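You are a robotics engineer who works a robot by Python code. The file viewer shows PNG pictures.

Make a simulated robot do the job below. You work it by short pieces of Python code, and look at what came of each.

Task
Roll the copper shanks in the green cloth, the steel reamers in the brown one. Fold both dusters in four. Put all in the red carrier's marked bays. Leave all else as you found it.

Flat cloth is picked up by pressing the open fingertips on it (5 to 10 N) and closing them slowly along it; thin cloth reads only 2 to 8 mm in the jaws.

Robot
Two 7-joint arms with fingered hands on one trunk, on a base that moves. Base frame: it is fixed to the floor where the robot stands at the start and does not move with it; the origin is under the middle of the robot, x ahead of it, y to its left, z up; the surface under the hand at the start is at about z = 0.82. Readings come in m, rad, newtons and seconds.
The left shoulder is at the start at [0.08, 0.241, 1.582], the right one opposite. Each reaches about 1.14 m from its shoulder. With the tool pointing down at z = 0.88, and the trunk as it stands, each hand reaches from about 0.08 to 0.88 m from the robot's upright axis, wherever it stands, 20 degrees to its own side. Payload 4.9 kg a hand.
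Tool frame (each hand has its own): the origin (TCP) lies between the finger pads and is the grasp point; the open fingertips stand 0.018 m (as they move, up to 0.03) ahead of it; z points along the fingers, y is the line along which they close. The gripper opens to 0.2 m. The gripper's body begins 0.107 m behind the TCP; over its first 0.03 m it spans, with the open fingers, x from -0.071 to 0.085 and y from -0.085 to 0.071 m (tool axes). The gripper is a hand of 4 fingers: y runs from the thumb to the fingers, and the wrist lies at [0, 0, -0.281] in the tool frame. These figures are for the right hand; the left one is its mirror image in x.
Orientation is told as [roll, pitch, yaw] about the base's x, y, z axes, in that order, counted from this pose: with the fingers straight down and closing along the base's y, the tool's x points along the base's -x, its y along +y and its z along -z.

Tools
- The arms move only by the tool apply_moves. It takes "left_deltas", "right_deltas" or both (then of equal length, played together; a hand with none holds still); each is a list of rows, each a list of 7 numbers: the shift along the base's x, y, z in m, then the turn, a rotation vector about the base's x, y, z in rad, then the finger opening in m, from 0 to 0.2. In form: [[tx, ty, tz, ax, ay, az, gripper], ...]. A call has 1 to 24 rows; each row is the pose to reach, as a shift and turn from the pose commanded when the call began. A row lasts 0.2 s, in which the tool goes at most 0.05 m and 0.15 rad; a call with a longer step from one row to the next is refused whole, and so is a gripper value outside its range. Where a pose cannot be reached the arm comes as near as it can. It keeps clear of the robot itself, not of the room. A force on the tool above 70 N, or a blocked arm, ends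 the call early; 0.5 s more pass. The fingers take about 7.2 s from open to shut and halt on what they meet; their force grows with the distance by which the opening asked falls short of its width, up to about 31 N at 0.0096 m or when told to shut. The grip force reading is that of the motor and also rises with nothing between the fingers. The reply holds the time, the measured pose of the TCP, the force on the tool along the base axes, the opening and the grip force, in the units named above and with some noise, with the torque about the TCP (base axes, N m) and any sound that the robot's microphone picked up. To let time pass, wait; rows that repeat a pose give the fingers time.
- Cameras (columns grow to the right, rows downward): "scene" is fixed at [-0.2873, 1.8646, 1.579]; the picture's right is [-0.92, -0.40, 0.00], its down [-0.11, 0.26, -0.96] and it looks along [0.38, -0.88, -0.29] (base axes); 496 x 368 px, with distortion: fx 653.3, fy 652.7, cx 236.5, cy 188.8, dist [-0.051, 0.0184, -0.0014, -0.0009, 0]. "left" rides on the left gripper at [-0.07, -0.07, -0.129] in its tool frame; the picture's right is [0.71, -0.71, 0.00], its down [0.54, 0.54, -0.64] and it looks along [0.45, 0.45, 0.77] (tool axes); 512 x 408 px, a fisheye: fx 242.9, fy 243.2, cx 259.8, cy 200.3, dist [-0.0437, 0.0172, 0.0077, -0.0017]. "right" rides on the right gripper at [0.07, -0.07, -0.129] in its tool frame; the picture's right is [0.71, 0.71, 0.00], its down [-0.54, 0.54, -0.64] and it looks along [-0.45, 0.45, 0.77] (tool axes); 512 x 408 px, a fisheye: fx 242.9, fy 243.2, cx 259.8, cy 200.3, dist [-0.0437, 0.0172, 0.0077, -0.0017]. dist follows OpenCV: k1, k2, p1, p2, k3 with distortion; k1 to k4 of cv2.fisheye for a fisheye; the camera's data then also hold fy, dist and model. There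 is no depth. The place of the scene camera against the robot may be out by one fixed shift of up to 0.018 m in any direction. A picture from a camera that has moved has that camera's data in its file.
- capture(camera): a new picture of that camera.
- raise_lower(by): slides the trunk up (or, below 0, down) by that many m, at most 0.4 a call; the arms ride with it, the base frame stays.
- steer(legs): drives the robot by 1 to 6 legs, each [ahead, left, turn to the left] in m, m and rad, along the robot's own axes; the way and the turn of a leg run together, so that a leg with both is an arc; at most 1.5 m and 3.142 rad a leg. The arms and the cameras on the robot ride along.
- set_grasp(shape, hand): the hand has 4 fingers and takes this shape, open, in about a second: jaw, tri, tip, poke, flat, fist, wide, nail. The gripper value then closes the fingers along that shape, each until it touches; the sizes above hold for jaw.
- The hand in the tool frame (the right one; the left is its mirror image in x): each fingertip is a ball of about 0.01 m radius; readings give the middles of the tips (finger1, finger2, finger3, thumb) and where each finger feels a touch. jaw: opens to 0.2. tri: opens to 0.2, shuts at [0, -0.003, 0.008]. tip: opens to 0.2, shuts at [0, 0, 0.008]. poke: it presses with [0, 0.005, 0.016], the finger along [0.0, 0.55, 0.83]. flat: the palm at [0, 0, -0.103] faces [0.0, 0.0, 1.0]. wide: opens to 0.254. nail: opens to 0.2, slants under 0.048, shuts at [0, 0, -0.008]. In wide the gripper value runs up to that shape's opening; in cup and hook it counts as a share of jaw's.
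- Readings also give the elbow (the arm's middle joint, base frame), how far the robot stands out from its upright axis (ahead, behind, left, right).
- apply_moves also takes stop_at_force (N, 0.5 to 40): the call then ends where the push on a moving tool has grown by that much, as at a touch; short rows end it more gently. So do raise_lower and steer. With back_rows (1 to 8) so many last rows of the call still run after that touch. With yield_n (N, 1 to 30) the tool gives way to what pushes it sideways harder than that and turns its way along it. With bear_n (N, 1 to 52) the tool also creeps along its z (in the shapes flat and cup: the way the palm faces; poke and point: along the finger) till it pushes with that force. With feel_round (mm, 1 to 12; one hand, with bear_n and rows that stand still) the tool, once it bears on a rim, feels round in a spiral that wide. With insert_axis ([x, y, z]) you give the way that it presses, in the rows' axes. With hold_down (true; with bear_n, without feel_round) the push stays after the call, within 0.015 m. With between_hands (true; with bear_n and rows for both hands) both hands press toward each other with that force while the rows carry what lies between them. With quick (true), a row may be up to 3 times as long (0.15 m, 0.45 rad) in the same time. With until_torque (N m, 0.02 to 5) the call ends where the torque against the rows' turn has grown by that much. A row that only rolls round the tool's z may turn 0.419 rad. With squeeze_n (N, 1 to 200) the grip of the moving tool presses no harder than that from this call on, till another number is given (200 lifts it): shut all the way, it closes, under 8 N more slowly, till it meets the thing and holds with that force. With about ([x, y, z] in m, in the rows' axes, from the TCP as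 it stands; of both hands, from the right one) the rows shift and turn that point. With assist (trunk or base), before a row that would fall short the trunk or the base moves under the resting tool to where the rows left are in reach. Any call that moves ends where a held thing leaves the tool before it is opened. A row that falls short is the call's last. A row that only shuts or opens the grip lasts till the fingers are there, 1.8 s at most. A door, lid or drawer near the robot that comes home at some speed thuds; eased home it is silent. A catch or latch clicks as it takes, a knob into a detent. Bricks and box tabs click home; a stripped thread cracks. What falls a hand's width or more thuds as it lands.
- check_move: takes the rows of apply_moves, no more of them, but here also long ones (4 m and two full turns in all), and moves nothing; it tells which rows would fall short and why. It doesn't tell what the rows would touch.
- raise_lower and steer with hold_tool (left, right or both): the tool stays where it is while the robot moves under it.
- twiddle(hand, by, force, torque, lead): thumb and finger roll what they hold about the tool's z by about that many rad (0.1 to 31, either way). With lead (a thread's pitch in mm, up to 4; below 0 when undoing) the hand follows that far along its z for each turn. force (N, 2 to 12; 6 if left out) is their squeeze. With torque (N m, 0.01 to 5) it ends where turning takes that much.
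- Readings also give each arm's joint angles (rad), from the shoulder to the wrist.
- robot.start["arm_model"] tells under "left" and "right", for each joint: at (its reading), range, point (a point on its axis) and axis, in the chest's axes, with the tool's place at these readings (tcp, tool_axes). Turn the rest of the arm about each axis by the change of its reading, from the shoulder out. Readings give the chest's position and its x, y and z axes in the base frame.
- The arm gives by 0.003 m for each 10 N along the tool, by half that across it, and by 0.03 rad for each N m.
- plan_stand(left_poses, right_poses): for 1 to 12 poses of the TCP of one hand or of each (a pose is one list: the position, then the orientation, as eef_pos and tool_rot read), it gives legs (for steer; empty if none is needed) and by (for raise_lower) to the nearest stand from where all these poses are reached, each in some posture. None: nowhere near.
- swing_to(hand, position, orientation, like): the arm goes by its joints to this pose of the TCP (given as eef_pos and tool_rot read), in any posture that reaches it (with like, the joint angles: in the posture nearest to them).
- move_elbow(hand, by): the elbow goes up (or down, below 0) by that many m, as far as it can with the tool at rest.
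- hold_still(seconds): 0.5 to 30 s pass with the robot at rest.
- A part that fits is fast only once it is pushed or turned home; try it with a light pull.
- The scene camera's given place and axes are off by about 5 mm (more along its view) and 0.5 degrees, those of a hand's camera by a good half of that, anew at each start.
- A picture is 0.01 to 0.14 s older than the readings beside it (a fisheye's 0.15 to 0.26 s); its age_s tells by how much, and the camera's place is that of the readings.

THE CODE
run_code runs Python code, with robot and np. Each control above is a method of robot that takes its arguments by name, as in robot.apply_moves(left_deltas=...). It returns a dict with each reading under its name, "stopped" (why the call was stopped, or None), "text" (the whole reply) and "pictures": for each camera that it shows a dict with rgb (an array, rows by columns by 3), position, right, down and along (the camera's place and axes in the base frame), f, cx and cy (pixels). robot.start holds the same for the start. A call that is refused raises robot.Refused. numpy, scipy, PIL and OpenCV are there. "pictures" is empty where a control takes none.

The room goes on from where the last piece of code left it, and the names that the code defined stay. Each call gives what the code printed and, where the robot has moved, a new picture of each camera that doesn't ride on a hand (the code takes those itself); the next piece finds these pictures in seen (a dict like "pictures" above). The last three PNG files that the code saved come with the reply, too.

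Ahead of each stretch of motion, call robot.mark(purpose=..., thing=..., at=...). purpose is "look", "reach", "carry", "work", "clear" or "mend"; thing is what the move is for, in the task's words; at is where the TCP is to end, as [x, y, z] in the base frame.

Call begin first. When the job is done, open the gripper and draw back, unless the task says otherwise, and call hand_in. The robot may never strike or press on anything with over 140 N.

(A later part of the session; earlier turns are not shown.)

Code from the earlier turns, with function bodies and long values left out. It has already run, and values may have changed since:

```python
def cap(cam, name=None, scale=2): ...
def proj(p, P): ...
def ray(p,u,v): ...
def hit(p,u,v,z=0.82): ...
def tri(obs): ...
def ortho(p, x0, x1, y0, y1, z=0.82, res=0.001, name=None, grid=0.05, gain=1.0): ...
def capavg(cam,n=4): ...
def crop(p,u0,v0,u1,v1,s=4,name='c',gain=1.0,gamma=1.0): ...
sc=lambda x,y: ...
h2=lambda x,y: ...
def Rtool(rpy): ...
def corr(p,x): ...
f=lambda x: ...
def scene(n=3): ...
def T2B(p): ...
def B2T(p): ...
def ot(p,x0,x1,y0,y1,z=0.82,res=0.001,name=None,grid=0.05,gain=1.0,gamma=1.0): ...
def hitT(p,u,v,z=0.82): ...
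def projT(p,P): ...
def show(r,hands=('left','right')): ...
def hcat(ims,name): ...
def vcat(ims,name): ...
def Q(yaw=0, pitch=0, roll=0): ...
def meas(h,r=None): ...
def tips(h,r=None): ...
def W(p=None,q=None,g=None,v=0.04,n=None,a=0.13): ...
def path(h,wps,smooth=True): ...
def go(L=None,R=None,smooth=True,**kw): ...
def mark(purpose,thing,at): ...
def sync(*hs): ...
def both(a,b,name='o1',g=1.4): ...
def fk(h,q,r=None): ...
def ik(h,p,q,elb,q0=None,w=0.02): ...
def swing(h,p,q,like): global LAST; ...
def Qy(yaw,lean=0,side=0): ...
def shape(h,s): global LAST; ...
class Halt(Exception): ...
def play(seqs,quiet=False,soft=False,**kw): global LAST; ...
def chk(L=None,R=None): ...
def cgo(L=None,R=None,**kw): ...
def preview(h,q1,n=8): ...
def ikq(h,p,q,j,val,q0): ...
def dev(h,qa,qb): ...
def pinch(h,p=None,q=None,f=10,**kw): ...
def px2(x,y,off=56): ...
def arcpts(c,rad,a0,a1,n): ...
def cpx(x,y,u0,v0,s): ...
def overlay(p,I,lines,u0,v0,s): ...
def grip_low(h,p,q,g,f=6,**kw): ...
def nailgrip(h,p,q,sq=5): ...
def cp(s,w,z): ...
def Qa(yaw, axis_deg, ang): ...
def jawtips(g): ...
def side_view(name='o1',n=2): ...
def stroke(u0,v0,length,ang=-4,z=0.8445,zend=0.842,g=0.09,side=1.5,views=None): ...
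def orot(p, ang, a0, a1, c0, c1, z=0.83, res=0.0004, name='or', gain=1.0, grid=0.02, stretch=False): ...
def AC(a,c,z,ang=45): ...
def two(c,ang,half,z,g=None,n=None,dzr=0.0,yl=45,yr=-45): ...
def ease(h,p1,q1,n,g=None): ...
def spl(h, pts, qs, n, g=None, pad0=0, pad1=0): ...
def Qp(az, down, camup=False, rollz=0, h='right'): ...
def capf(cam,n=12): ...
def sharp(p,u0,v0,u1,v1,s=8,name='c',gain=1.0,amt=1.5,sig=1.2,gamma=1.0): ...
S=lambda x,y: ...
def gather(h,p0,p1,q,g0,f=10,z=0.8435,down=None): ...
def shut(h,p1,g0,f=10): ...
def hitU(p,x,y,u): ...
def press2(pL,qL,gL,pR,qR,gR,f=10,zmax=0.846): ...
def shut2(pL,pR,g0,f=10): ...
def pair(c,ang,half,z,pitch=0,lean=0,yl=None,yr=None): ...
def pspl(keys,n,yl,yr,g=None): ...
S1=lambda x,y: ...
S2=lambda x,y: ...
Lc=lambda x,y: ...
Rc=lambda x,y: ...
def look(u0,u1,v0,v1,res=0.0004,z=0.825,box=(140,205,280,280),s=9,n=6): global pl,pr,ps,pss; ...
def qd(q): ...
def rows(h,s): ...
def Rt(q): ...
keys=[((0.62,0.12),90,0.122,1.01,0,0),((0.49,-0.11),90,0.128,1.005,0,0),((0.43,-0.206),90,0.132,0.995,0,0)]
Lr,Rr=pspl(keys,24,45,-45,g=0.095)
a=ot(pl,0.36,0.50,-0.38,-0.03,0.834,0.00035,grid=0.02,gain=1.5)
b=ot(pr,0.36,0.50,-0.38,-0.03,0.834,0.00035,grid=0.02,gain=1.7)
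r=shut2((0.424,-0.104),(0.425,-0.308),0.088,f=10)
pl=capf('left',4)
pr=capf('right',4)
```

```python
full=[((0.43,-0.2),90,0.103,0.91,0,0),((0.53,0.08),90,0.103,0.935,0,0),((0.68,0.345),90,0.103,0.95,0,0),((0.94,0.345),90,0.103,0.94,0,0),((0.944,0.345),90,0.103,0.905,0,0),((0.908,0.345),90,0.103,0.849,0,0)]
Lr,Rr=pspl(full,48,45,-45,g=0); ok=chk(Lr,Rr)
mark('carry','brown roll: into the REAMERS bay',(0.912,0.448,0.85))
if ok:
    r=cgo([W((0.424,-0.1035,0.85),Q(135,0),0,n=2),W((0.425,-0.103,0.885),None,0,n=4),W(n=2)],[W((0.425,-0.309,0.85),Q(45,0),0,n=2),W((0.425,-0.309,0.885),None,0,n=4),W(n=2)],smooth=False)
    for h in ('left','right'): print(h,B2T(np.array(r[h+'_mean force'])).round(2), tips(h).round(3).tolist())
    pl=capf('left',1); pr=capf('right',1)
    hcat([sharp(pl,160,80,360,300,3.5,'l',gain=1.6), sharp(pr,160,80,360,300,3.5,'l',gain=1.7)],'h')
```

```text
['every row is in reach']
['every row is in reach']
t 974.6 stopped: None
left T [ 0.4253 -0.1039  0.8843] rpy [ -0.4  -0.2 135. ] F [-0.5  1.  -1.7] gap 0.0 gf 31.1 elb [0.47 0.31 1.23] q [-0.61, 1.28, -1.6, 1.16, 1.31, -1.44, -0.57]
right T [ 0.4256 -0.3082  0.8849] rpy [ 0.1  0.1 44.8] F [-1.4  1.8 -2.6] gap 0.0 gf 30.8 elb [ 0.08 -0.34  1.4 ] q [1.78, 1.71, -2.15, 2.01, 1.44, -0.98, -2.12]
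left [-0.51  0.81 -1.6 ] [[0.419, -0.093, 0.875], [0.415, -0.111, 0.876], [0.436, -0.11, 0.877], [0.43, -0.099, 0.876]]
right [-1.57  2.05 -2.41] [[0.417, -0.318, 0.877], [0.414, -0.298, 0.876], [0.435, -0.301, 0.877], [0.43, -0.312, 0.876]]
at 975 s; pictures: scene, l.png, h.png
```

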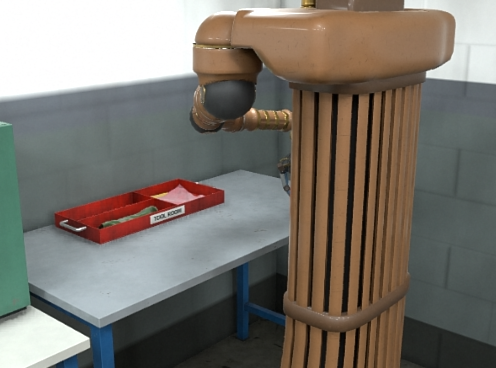

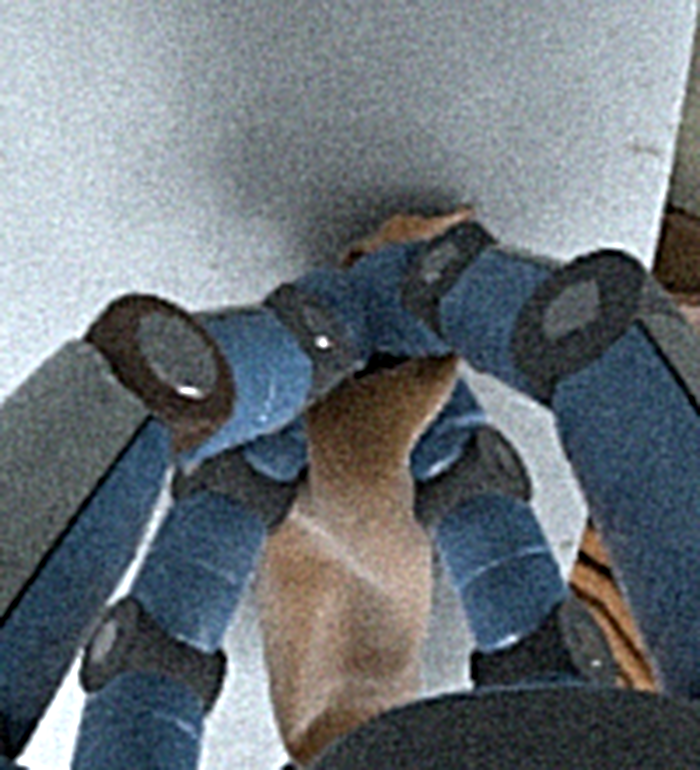

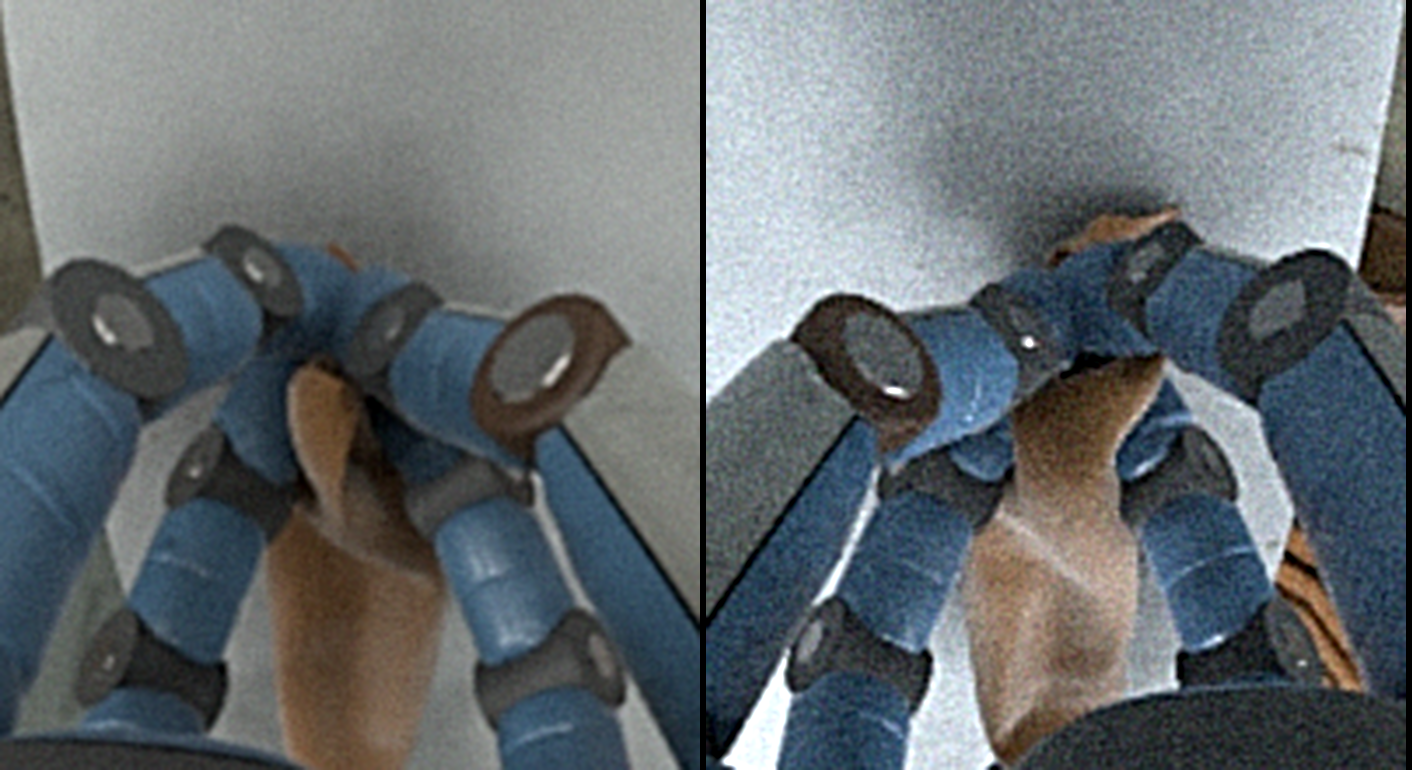

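```python
keys=[((0.445,-0.16),90,0.104,0.935,0,0),((0.54,0.10),90,0.104,0.955,0,0),((0.675,0.34),90,0.104,0.96,0,0)]
Lr,Rr=pspl(keys,22,45,-45,g=0)
r=cgo(Lr,Rr,smooth=False)
ps=scene(2)
sharp(ps,100,160,200,245,10,'sc')
pl=capf('left',1); pr=capf('right',1)
hcat([sharp(pl,160,80,360,300,3.5,'l',gain=1.6), sharp(pr,160,80,360,300,3.5,'l',gain=1.7)],'h')
```

```text
['every row is in reach']
t 980.2 stopped: None
left T [0.6758 0.4434 0.9591] rpy [-4.00e-01 -1.00e-01  1.35e+02] F [ 0.3  1.1 -2.3] gap 0.0 gf 30.7 elb [0.51 0.82 1.29] q [0.66, 1.43, -1.74, 1.92, 1.37, -1.47, -1.07]
right T [0.6757 0.2372 0.9594] rpy [ 0.  -0.2 44.7] F [-1.   1.2 -3.4] gap 0.0 gf 30.7 elb [ 0.52 -0.13  1.36] q [0.64, 1.6, -1.86, 1.93, 1.48, -1.28, -1.05]
at 981 s; pictures: scene, sc.png, l.png, h.png
```

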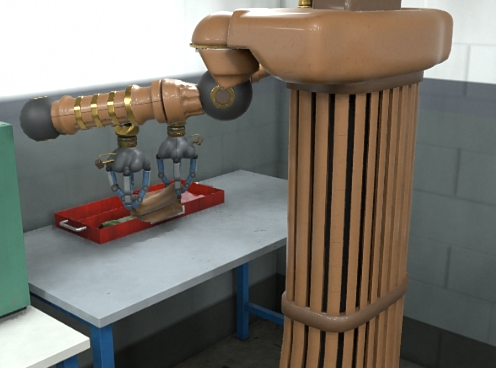

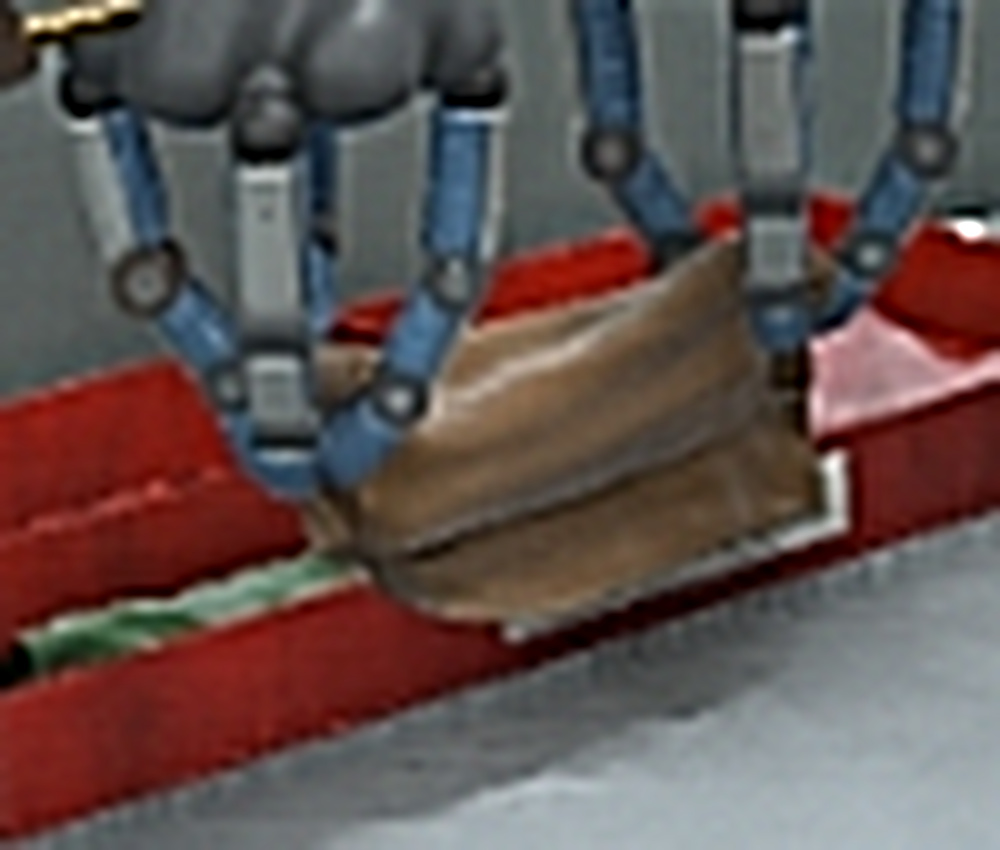

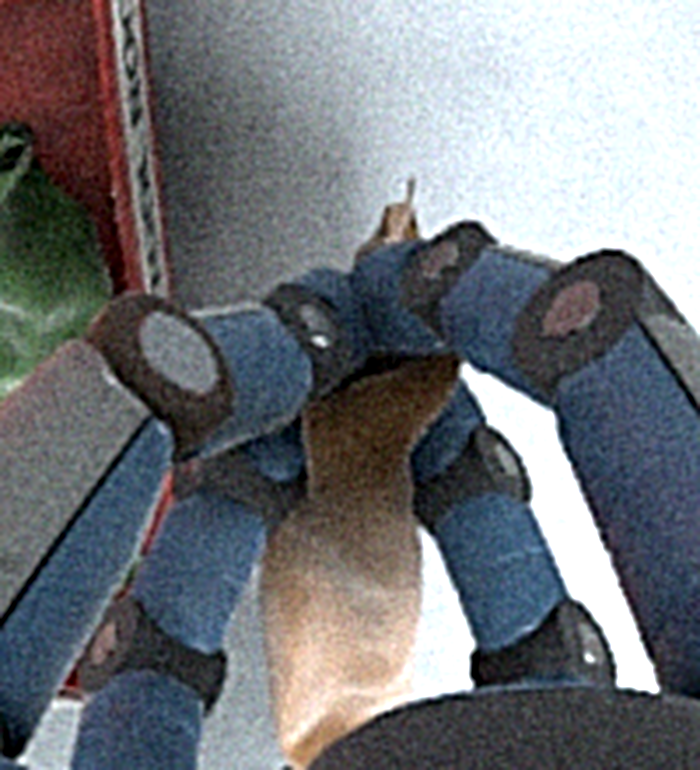

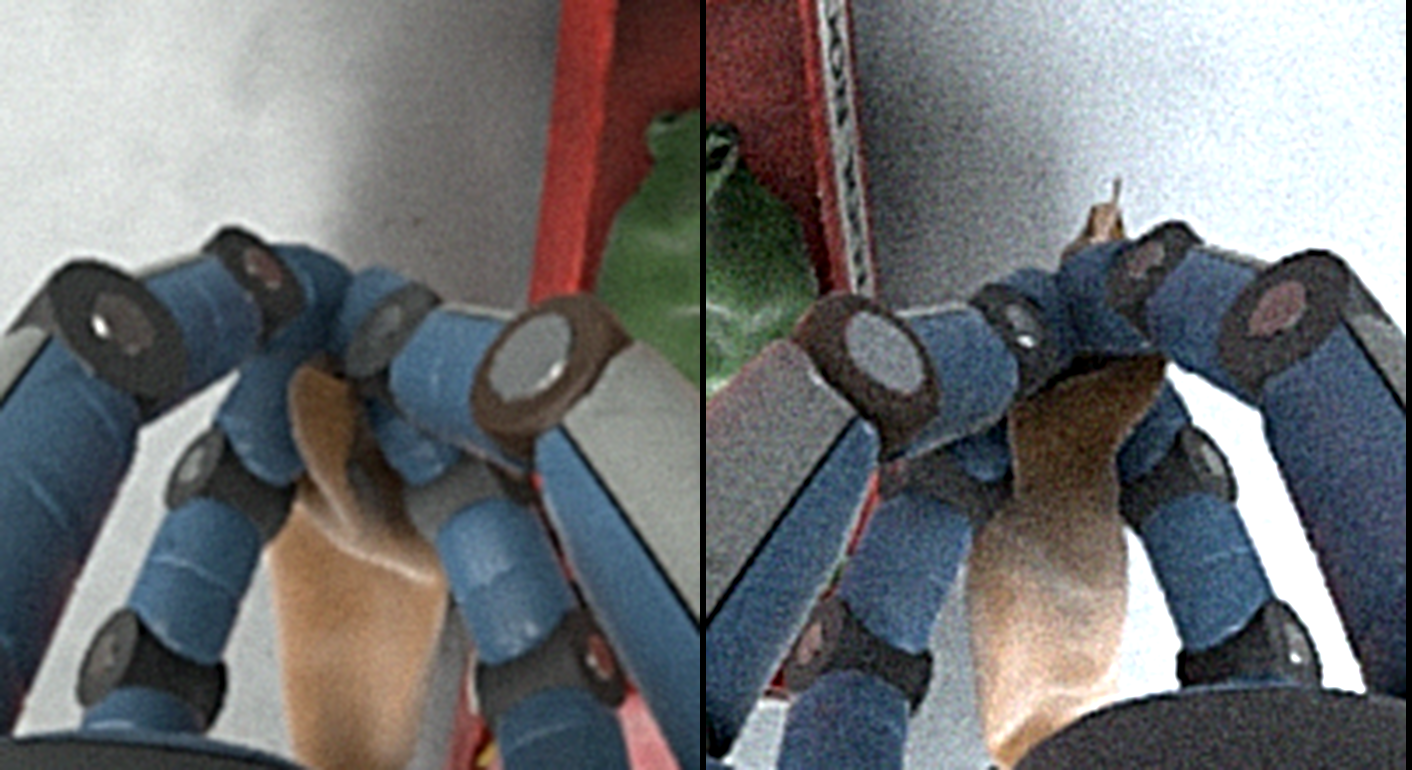

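```python
keys=[((0.80,0.345),90,0.104,0.964,0,0),((0.91,0.345),90,0.104,0.955,0,0),((0.944,0.345),90,0.104,0.922,0,0)]
Lr,Rr=pspl(keys,12,45,-45,g=0)
r=cgo(Lr,Rr,smooth=False,quiet=True)
keys=[((0.940,0.345),90,0.104,0.902,0,0),((0.922,0.345),90,0.104,0.886,0,0),((0.904,0.345),90,0.104,0.869,0,0),((0.906,0.345),90,0.104,0.851,0,0)]
Lr,Rr=pspl(keys,10,45,-45,g=0)
r=cgo(Lr,Rr,smooth=False)
ps=scene(3); pl=capf('left',3); pr=capf('right',3)
sharp(ps,50,155,170,245,8,'sc')
hcat([sharp(pl,130,60,400,330,2.8,'l',gain=1.7), sharp(pr,130,60,400,330,2.8,'l',gain=1.8)],'h')
print([l for l in r['text'].split('\n') if 'sound' in l or 'heard' in l or 'thud' in l])
```

```text
['every row is in reach']
['every row is in reach']
!! off right [0.0025 0.001  0.0018]
t 989.1 stopped: None
left T [0.9083 0.4488 0.8526] rpy [-1.000e-01 -1.000e-01  1.352e+02] F [2.8 1.2 2.4] gap 0.0 gf 30.9 elb [0.57 0.67 1.24] q [0.29, 1.32, -1.69, 0.94, 1.43, -1.32, -1.67]
right T [0.9085 0.242  0.8528] rpy [ 0.2 -0.2 44.5] F [ 2.6 -0.4  2.8] gap 0.0 gf 31.4 elb [0.57 0.02 1.27] q [0.27, 1.38, -1.83, 0.93, 1.57, -1.24, -1.66]
[]
at 990 s; pictures: scene, sc.png, l.png, h.png
```

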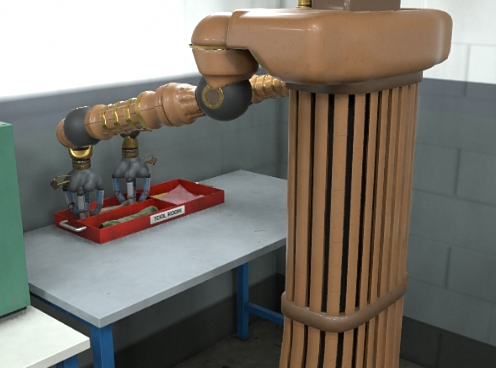

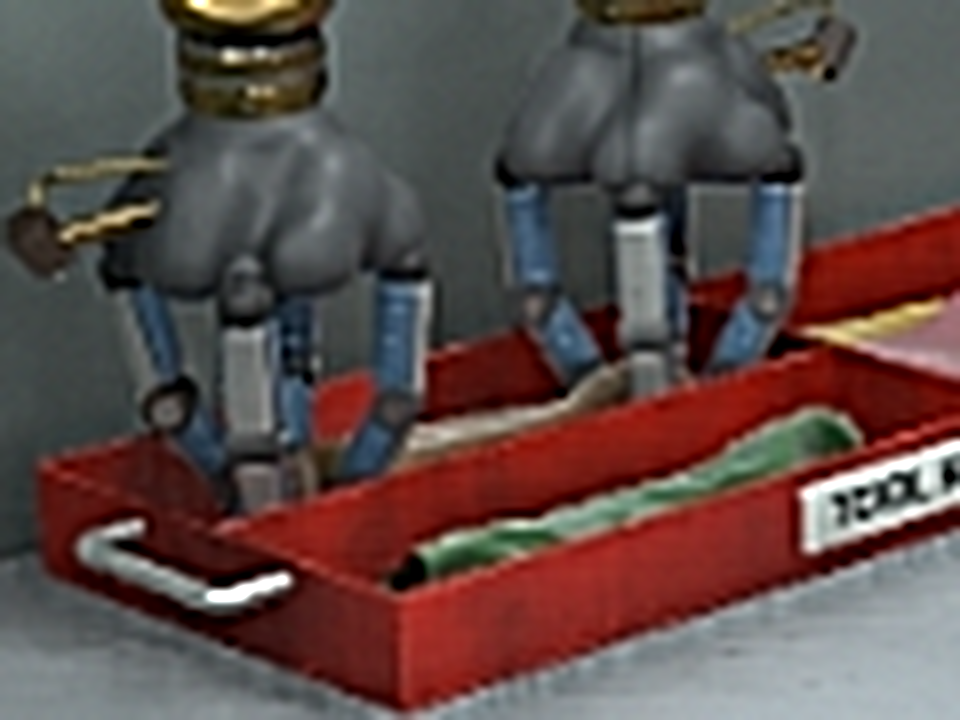

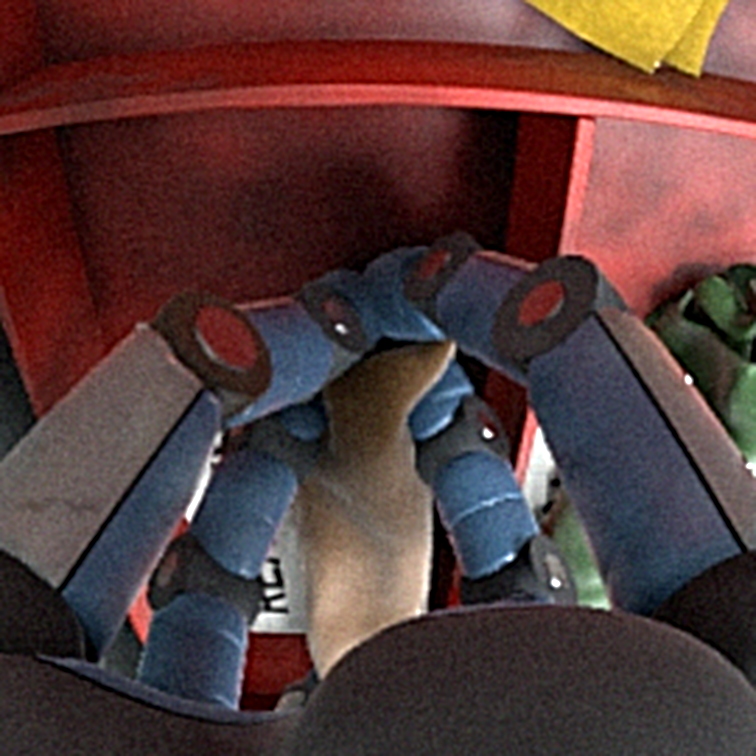

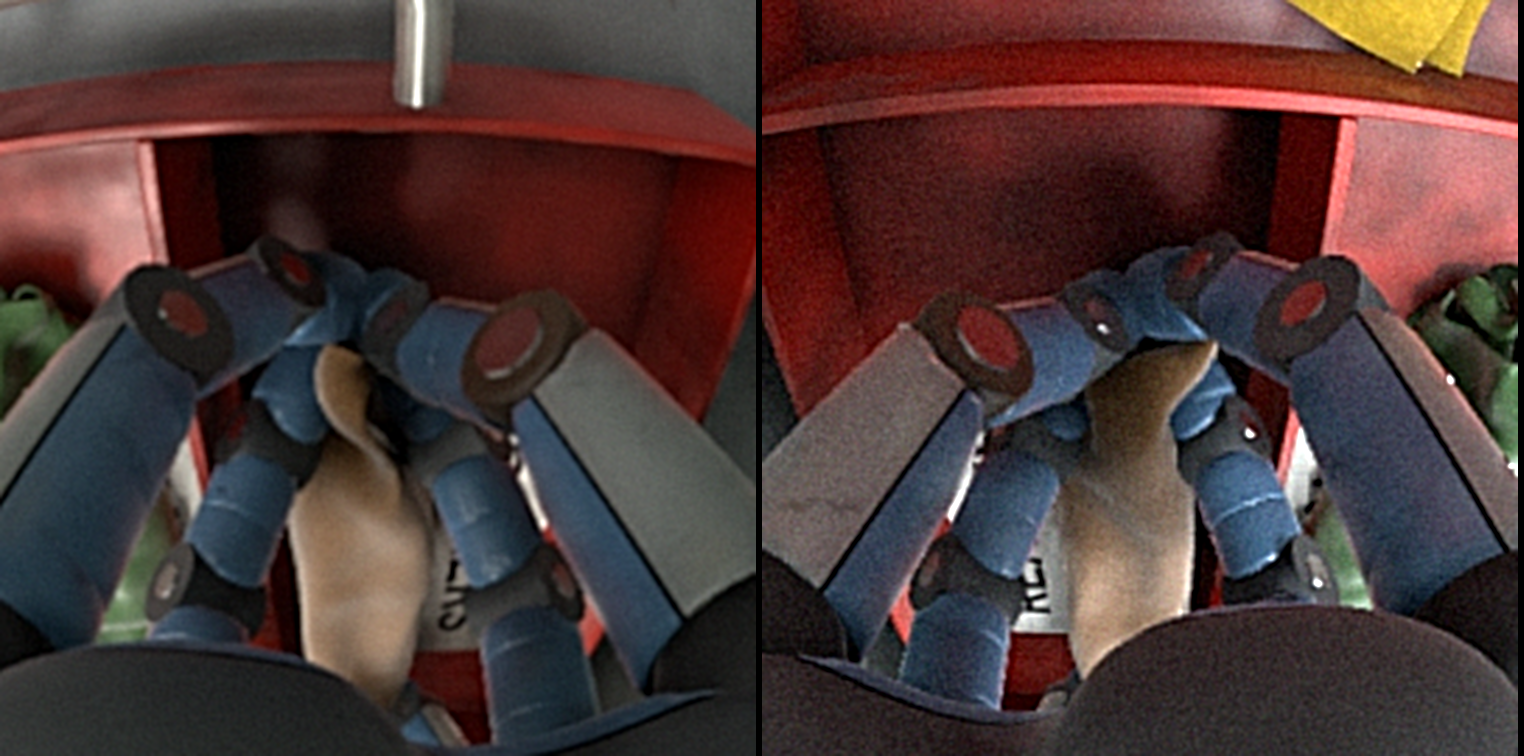

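```python
print('L divider',[hitT(pl,130+x/2.8,60+y/2.8,0.868).round(3).tolist() for x,y in [(146,145),(157,262),(203,460)]])
print('L far wall',[hitT(pl,130+x/2.8,60+y/2.8,0.868).round(3).tolist() for x,y in [(750,290),(712,410)]])
print('L end wall',[hitT(pl,130+x/2.8,60+y/2.8,0.868).round(3).tolist() for x,y in [(300,122),(600,135)]])
print('R divider',[hitT(pr,130+x/2.8,60+y/2.8,0.868).round(3).tolist() for x,y in [(586,122),(570,250),(520,460)]])
print('R far wall',[hitT(pr,130+x/2.8,60+y/2.8,0.868).round(3).tolist() for x,y in [(2,310),(35,410)]])
print('R cross',[hitT(pr,130+x/2.8,60+y/2.8,0.868).round(3).tolist() for x,y in [(200,98),(500,98)]])
for h in ('left','right'): print(h, tips(h).round(3).tolist())
```

```text
L divider [[0.869, 0.509, 0.868], [0.867, 0.485, 0.868], [0.869, 0.431, 0.868]]
L far wall [[0.992, 0.482, 0.868], [0.993, 0.447, 0.868]]
L end wall [[0.897, 0.512, 0.868], [0.95, 0.512, 0.868]]
R divider [[0.869, 0.176, 0.868], [0.868, 0.202, 0.868], [0.87, 0.26, 0.868]]
R far wall [[0.988, 0.214, 0.868], [0.989, 0.243, 0.868]]
R cross [[0.936, 0.172, 0.868], [0.885, 0.172, 0.868]]
left [[0.901, 0.458, 0.843], [0.899, 0.44, 0.844], [0.919, 0.442, 0.845], [0.913, 0.453, 0.842]]
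right [[0.9, 0.233, 0.843], [0.897, 0.252, 0.844], [0.918, 0.249, 0.845], [0.913, 0.239, 0.844]]
at 990 s; pictures: none, as the robot has not moved
```

```python
mark('clear','brown roll: let go',(0.86,0.455,0.99))
r=cgo([W((0.914,0.449,0.852),None,0,n=2),W((0.926,0.451,0.852),None,0.034,n=6),W(n=2)],[W((0.914,0.241,0.852),None,0,n=2),W((0.926,0.24,0.852),None,0.034,n=6),W(n=2)],smooth=False)
r=cgo([W((0.926,0.454,0.905),None,0.036,n=4),W((0.89,0.46,0.985),None,0.07,n=5)],[W((0.926,0.237,0.905),None,0.036,n=4),W((0.89,0.225,0.985),None,0.07,n=5)])
ps=scene(8); pl=capf('left',10); pr=capf('right',10)
a=ot(pl,0.73,1.0,0.16,0.53,0.84,0.00045,grid=0.05,gain=1.7); b=ot(pr,0.73,1.0,0.16,0.53,0.84,0.00045,grid=0.05,gain=1.8)
hcat([sharp(pl,130,60,400,330,2.8,'l',gain=1.7), sharp(pr,130,60,400,330,2.8,'l',gain=1.8)],'h')
hcat([a,b],'o1'); sharp(ps,50,170,230,250,6,'sc')
```

```text
['every row is in reach']
t 992.8 stopped: None
left T [0.9272 0.4502 0.8513] rpy [-3.00e-01 -1.00e-01  1.35e+02] F [-0.5  1.4  0.8] gap 0.0357 gf 0.0 elb [0.57 0.64 1.24] q [0.23, 1.31, -1.67, 0.81, 1.44, -1.32, -1.74]
right T [0.9272 0.2417 0.8514] rpy [-0.2 -0.1 44.7] F [-1.7 -1.6  1.3] gap 0.0342 gf 0.0 elb [0.57 0.05 1.26] q [0.22, 1.37, -1.81, 0.81, 1.58, -1.25, -1.73]
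['every row is in reach']
t 995.3 stopped: None
left T [0.8906 0.4596 0.9848] rpy [ -0.4   0.  135.1] F [-0.5  1.   0.4] gap 0.0699 gf 0.2 elb [0.56 0.72 1.31] q [0.41, 1.46, -1.62, 1.19, 1.48, -1.48, -1.56]
right T [0.8905 0.2257 0.9848] rpy [-0.3 -0.2 44.7] F [-0.   1.5 -0.6] gap 0.0693 gf 0.0 elb [ 0.57 -0.03  1.35] q [0.4, 1.56, -1.78, 1.19, 1.63, -1.36, -1.56]
at 995 s; pictures: scene, h.png, o1.png, sc.png
```

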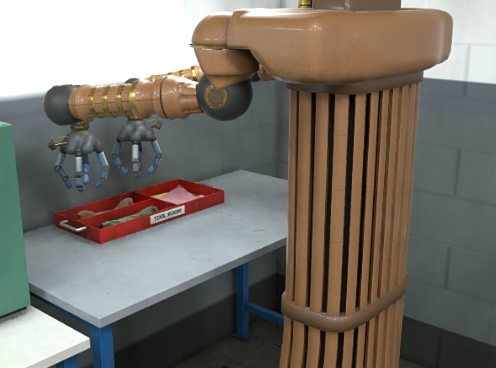

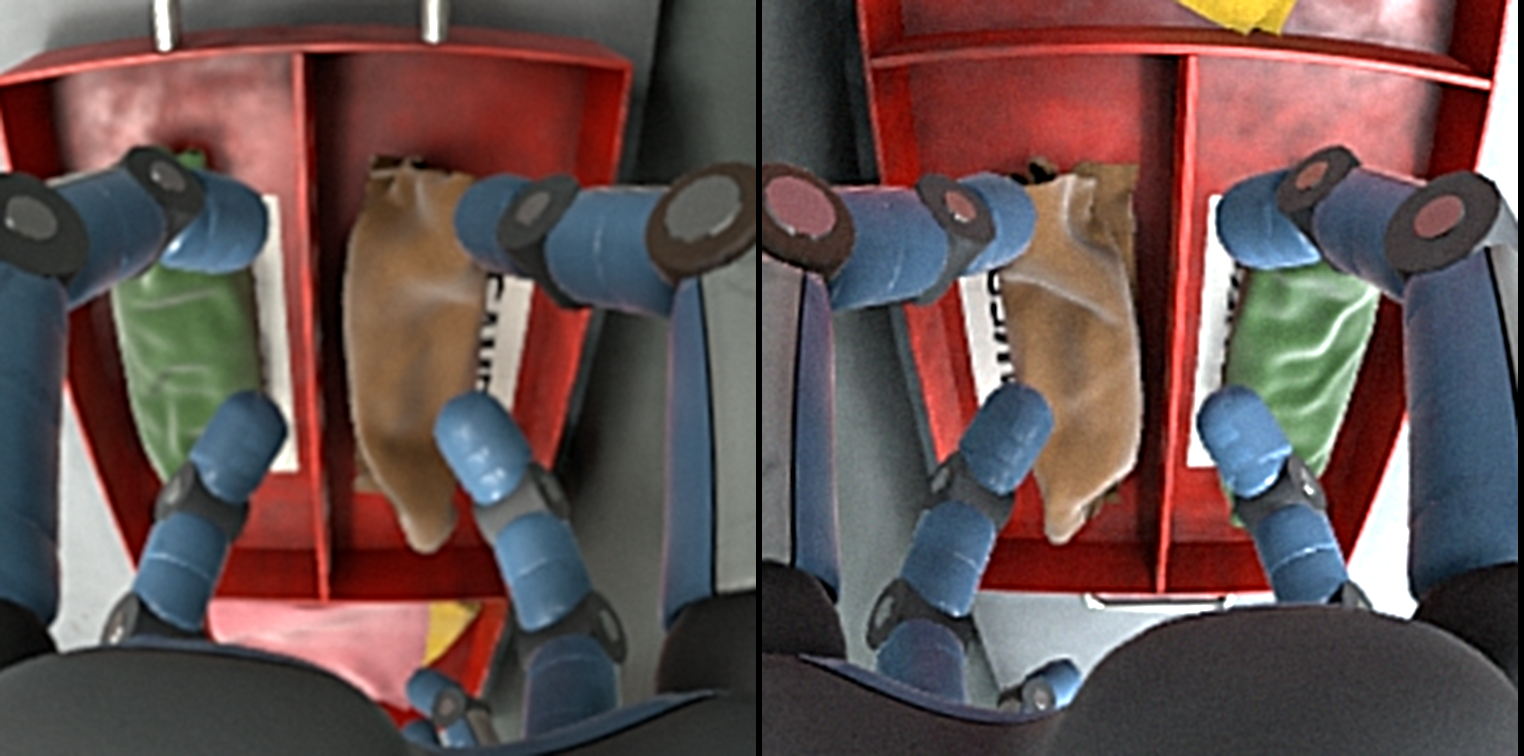

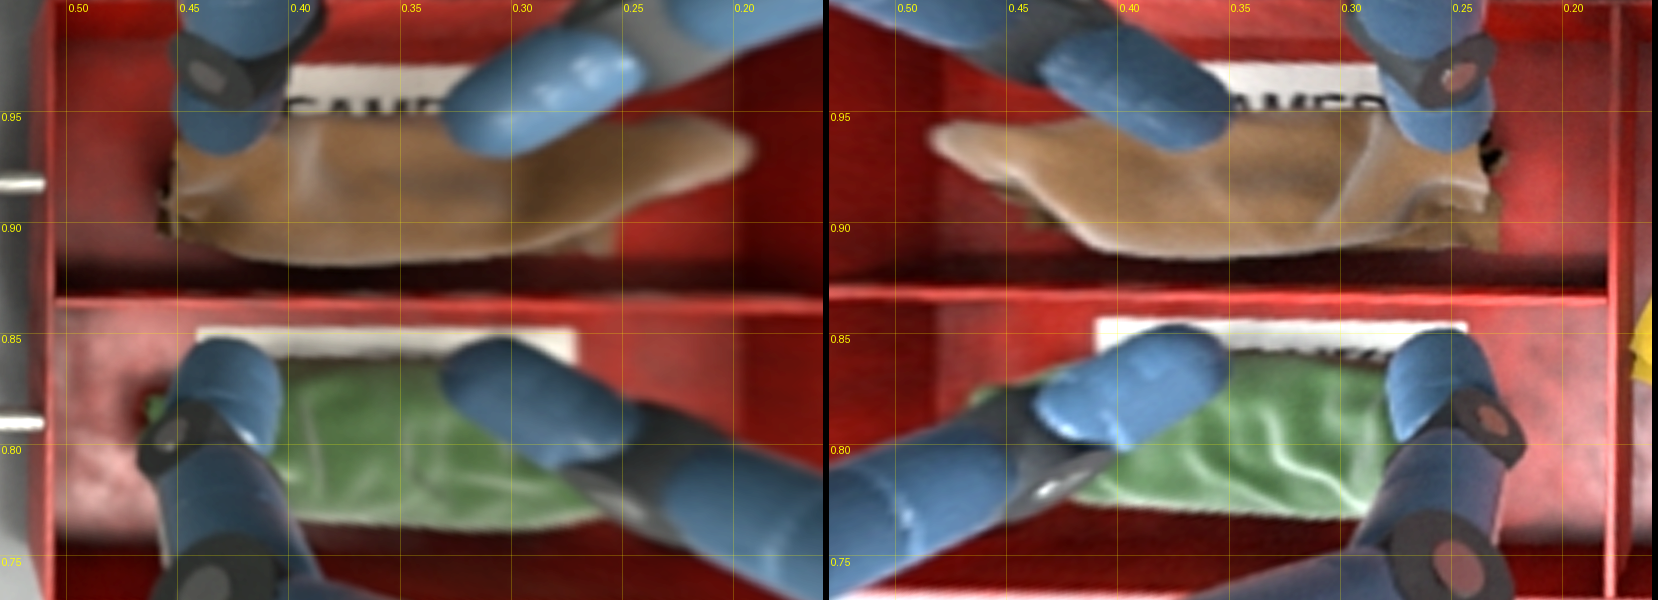

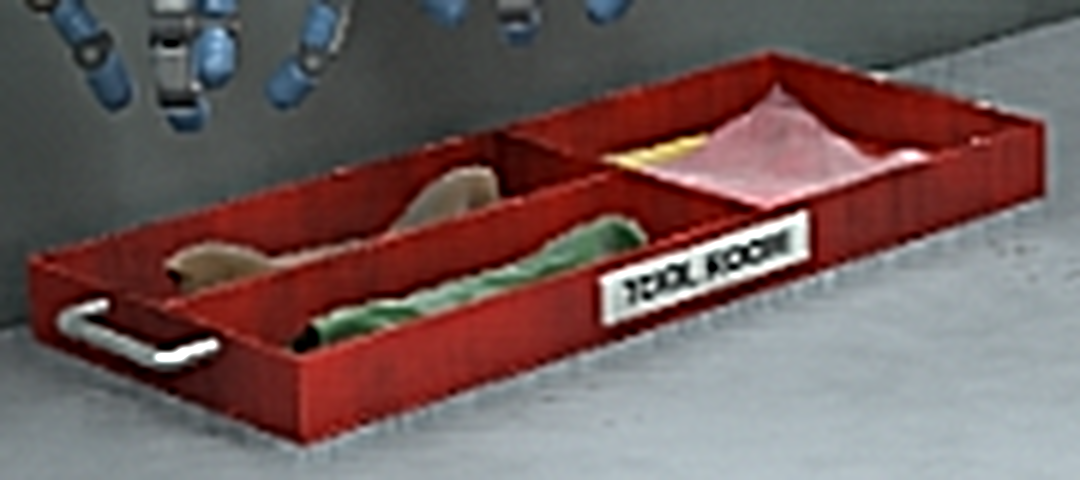

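```python
mark('clear','hands back from the red carrier',(0.60,0.52,1.06))
Lr=spl('left',[(0.76,0.485,1.04),(0.60,0.52,1.06)],[Q(138,-4),Q(145,-8)],14,g=0.13)
Rr=spl('right',[(0.76,0.17,1.04),(0.60,0.11,1.06)],[Q(42,-4),Q(35,-8)],14,g=0.13)
r=cgo(Lr,Rr,smooth=False)
r=robot.hold_still(seconds=2.0); LAST=r
ps=scene(10); pl=capf('left',10); pr=capf('right',12)
sharp(ps,40,160,240,255,5.5,'sc')
ot(pr,0.70,1.02,-0.12,0.56,0.84,0.0005,name='o1',grid=0.05,gain=1.5)
ot(pl,0.70,1.02,-0.12,0.56,0.84,0.0005,name='o2',grid=0.05,gain=1.5)
```

```text
['every row is in reach']
t 998.7 stopped: None
left T [0.6012 0.5192 1.0599] rpy [ -4.6   6.3 144.8] F [-0.6  1.3 -1.3] gap 0.1296 gf 0.0 elb [0.44 0.92 1.35] q [0.93, 1.55, -1.62, 2.31, 1.38, -1.53, -0.79]
right T [0.601  0.1106 1.0591] rpy [-4.8 -6.5 35. ] F [1.  0.5 1.7] gap 0.1293 gf 0.0 elb [ 0.4  -0.26  1.44] q [1.04, 1.76, -1.74, 2.33, 1.45, -1.28, -0.87]
at 1001 s; pictures: scene, sc.png, o1.png, o2.png
```

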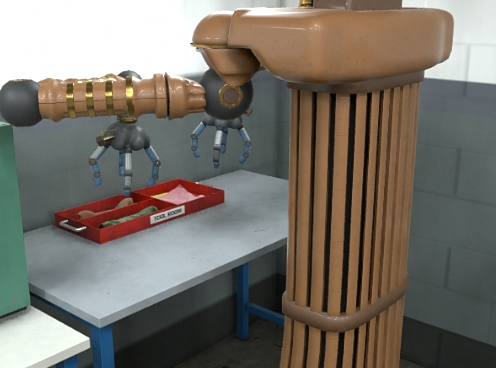

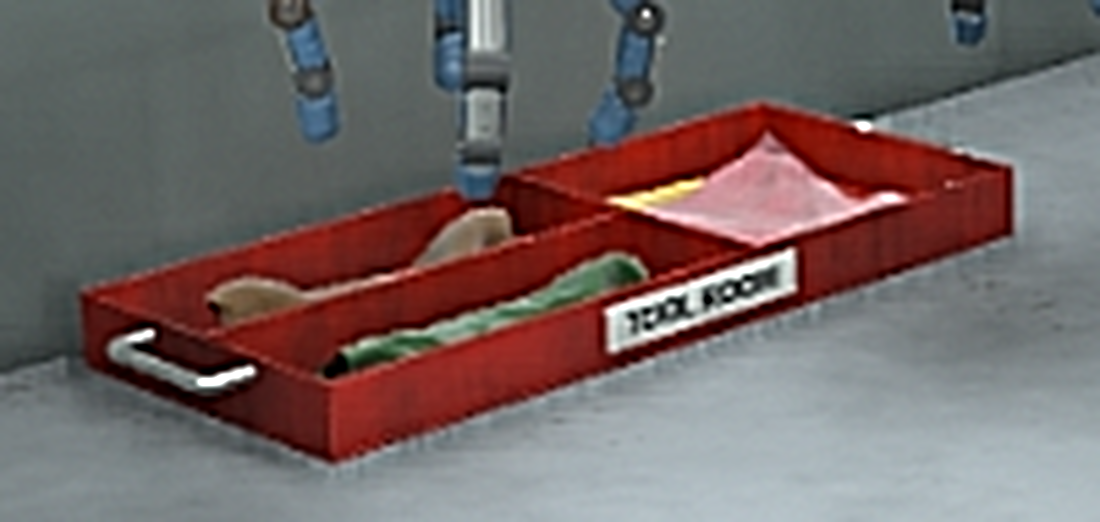

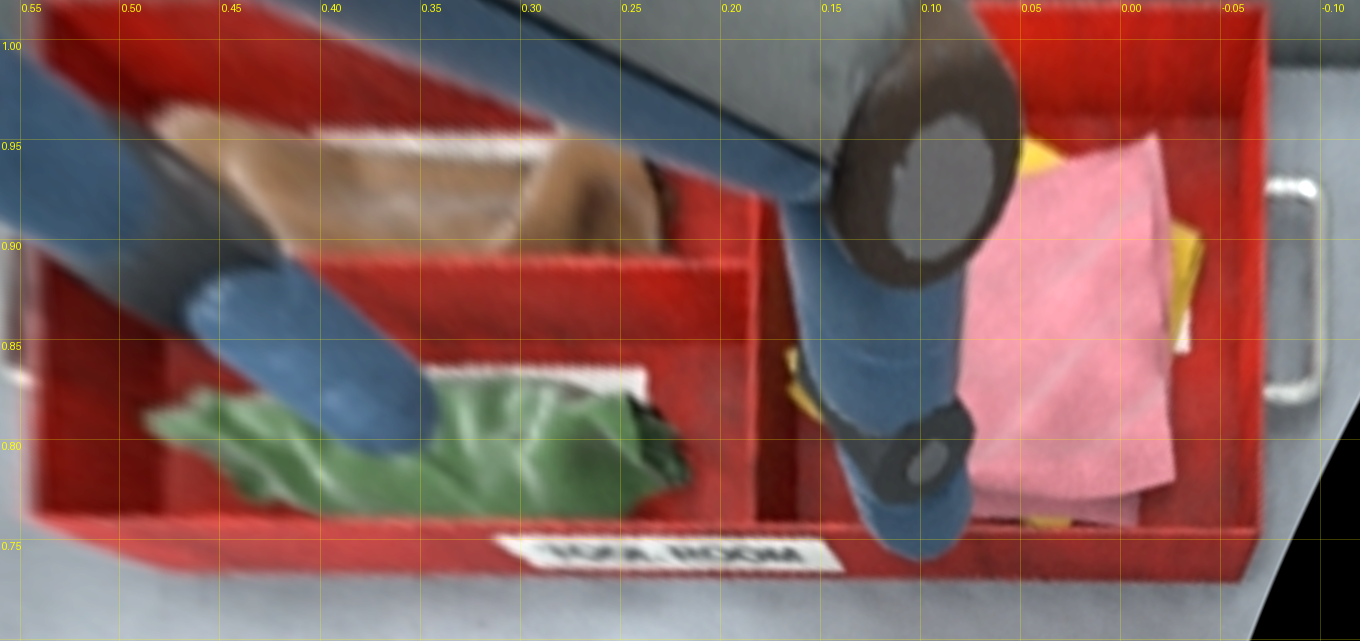

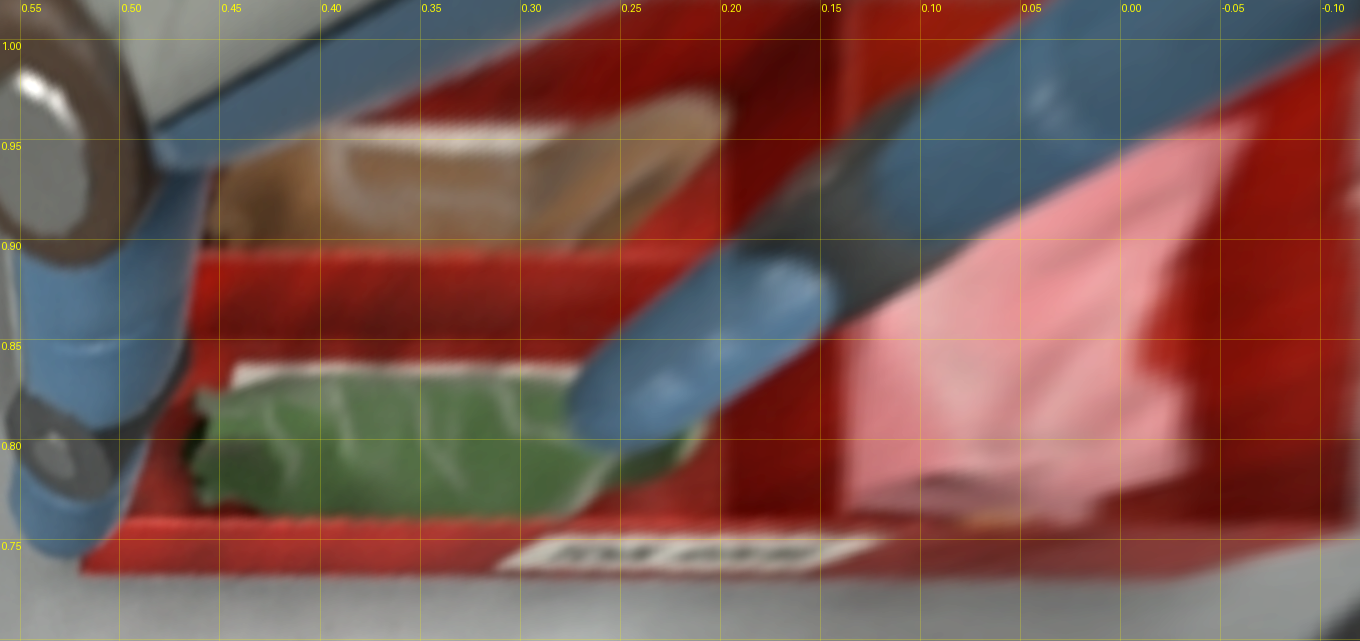

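```python
from PIL import Image
s0=robot.start['pictures']['scene']['rgb']; s1=np.array(ps['rgb']).astype(np.uint8)
im=np.concatenate([np.array(s0).astype(np.uint8),s1],1)
Image.fromarray(im).resize((im.shape[1]*2-200,int(im.shape[0]*(im.shape[1]*2-200)/im.shape[1])),Image.LANCZOS).save('cmp.png')
x,y=projT(pr,(0.953,-0.017,0.84))
print(B2T(tri([(ps,179.6,184.2),(pr,x,y)])[0]).round(3))
c=np.concatenate([np.array(s0)[165:255,45:235].astype(np.uint8),s1[165:255,45:235]],0)
Image.fromarray(c).resize((c.shape[1]*5,c.shape[0]*5),Image.LANCZOS).save('cmp2.png')
```

```text
[ 0.925 -0.015  0.864]
at 1001 s; pictures: cmp.png, cmp2.png
```

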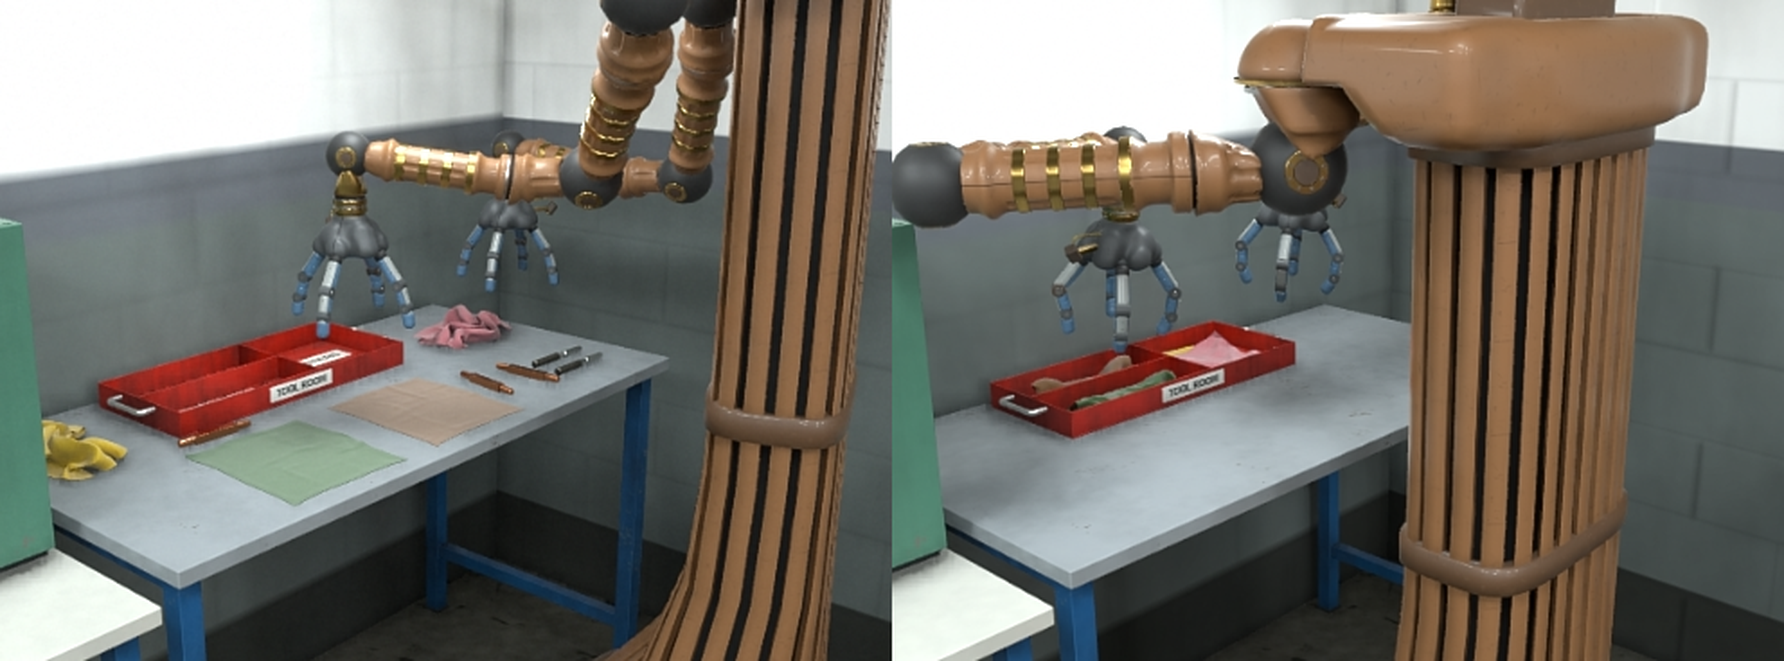

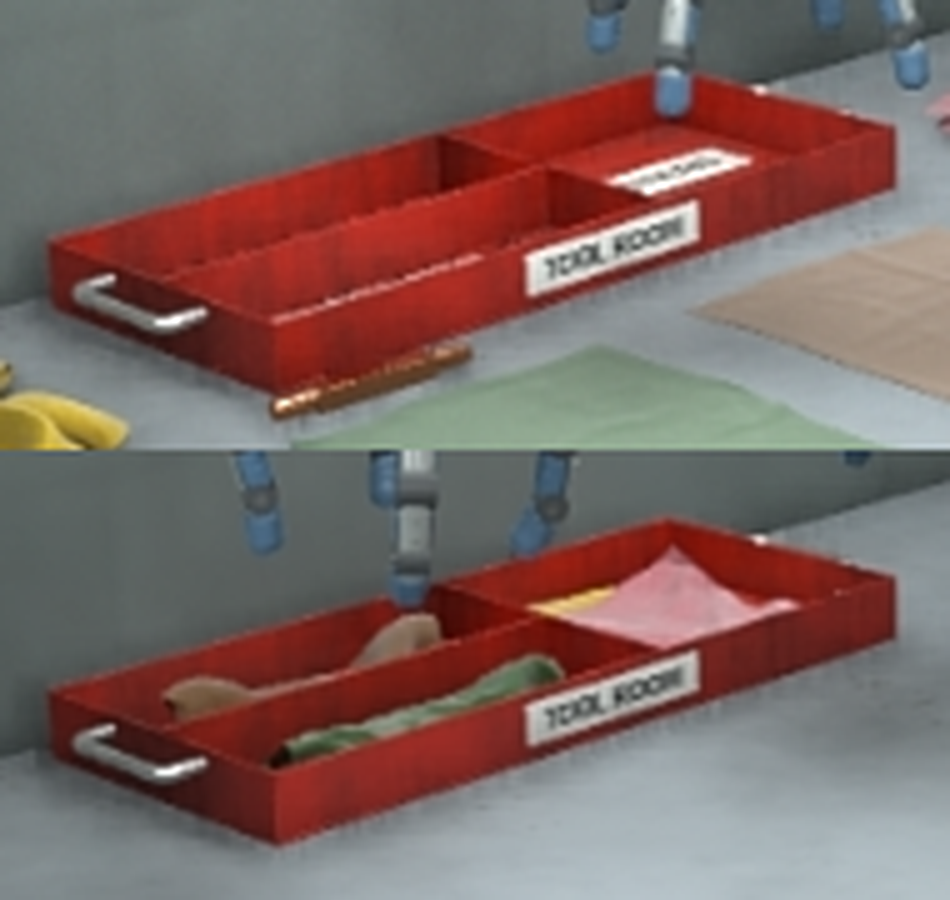

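Request:
hand_in()

```text
Handed in.
```

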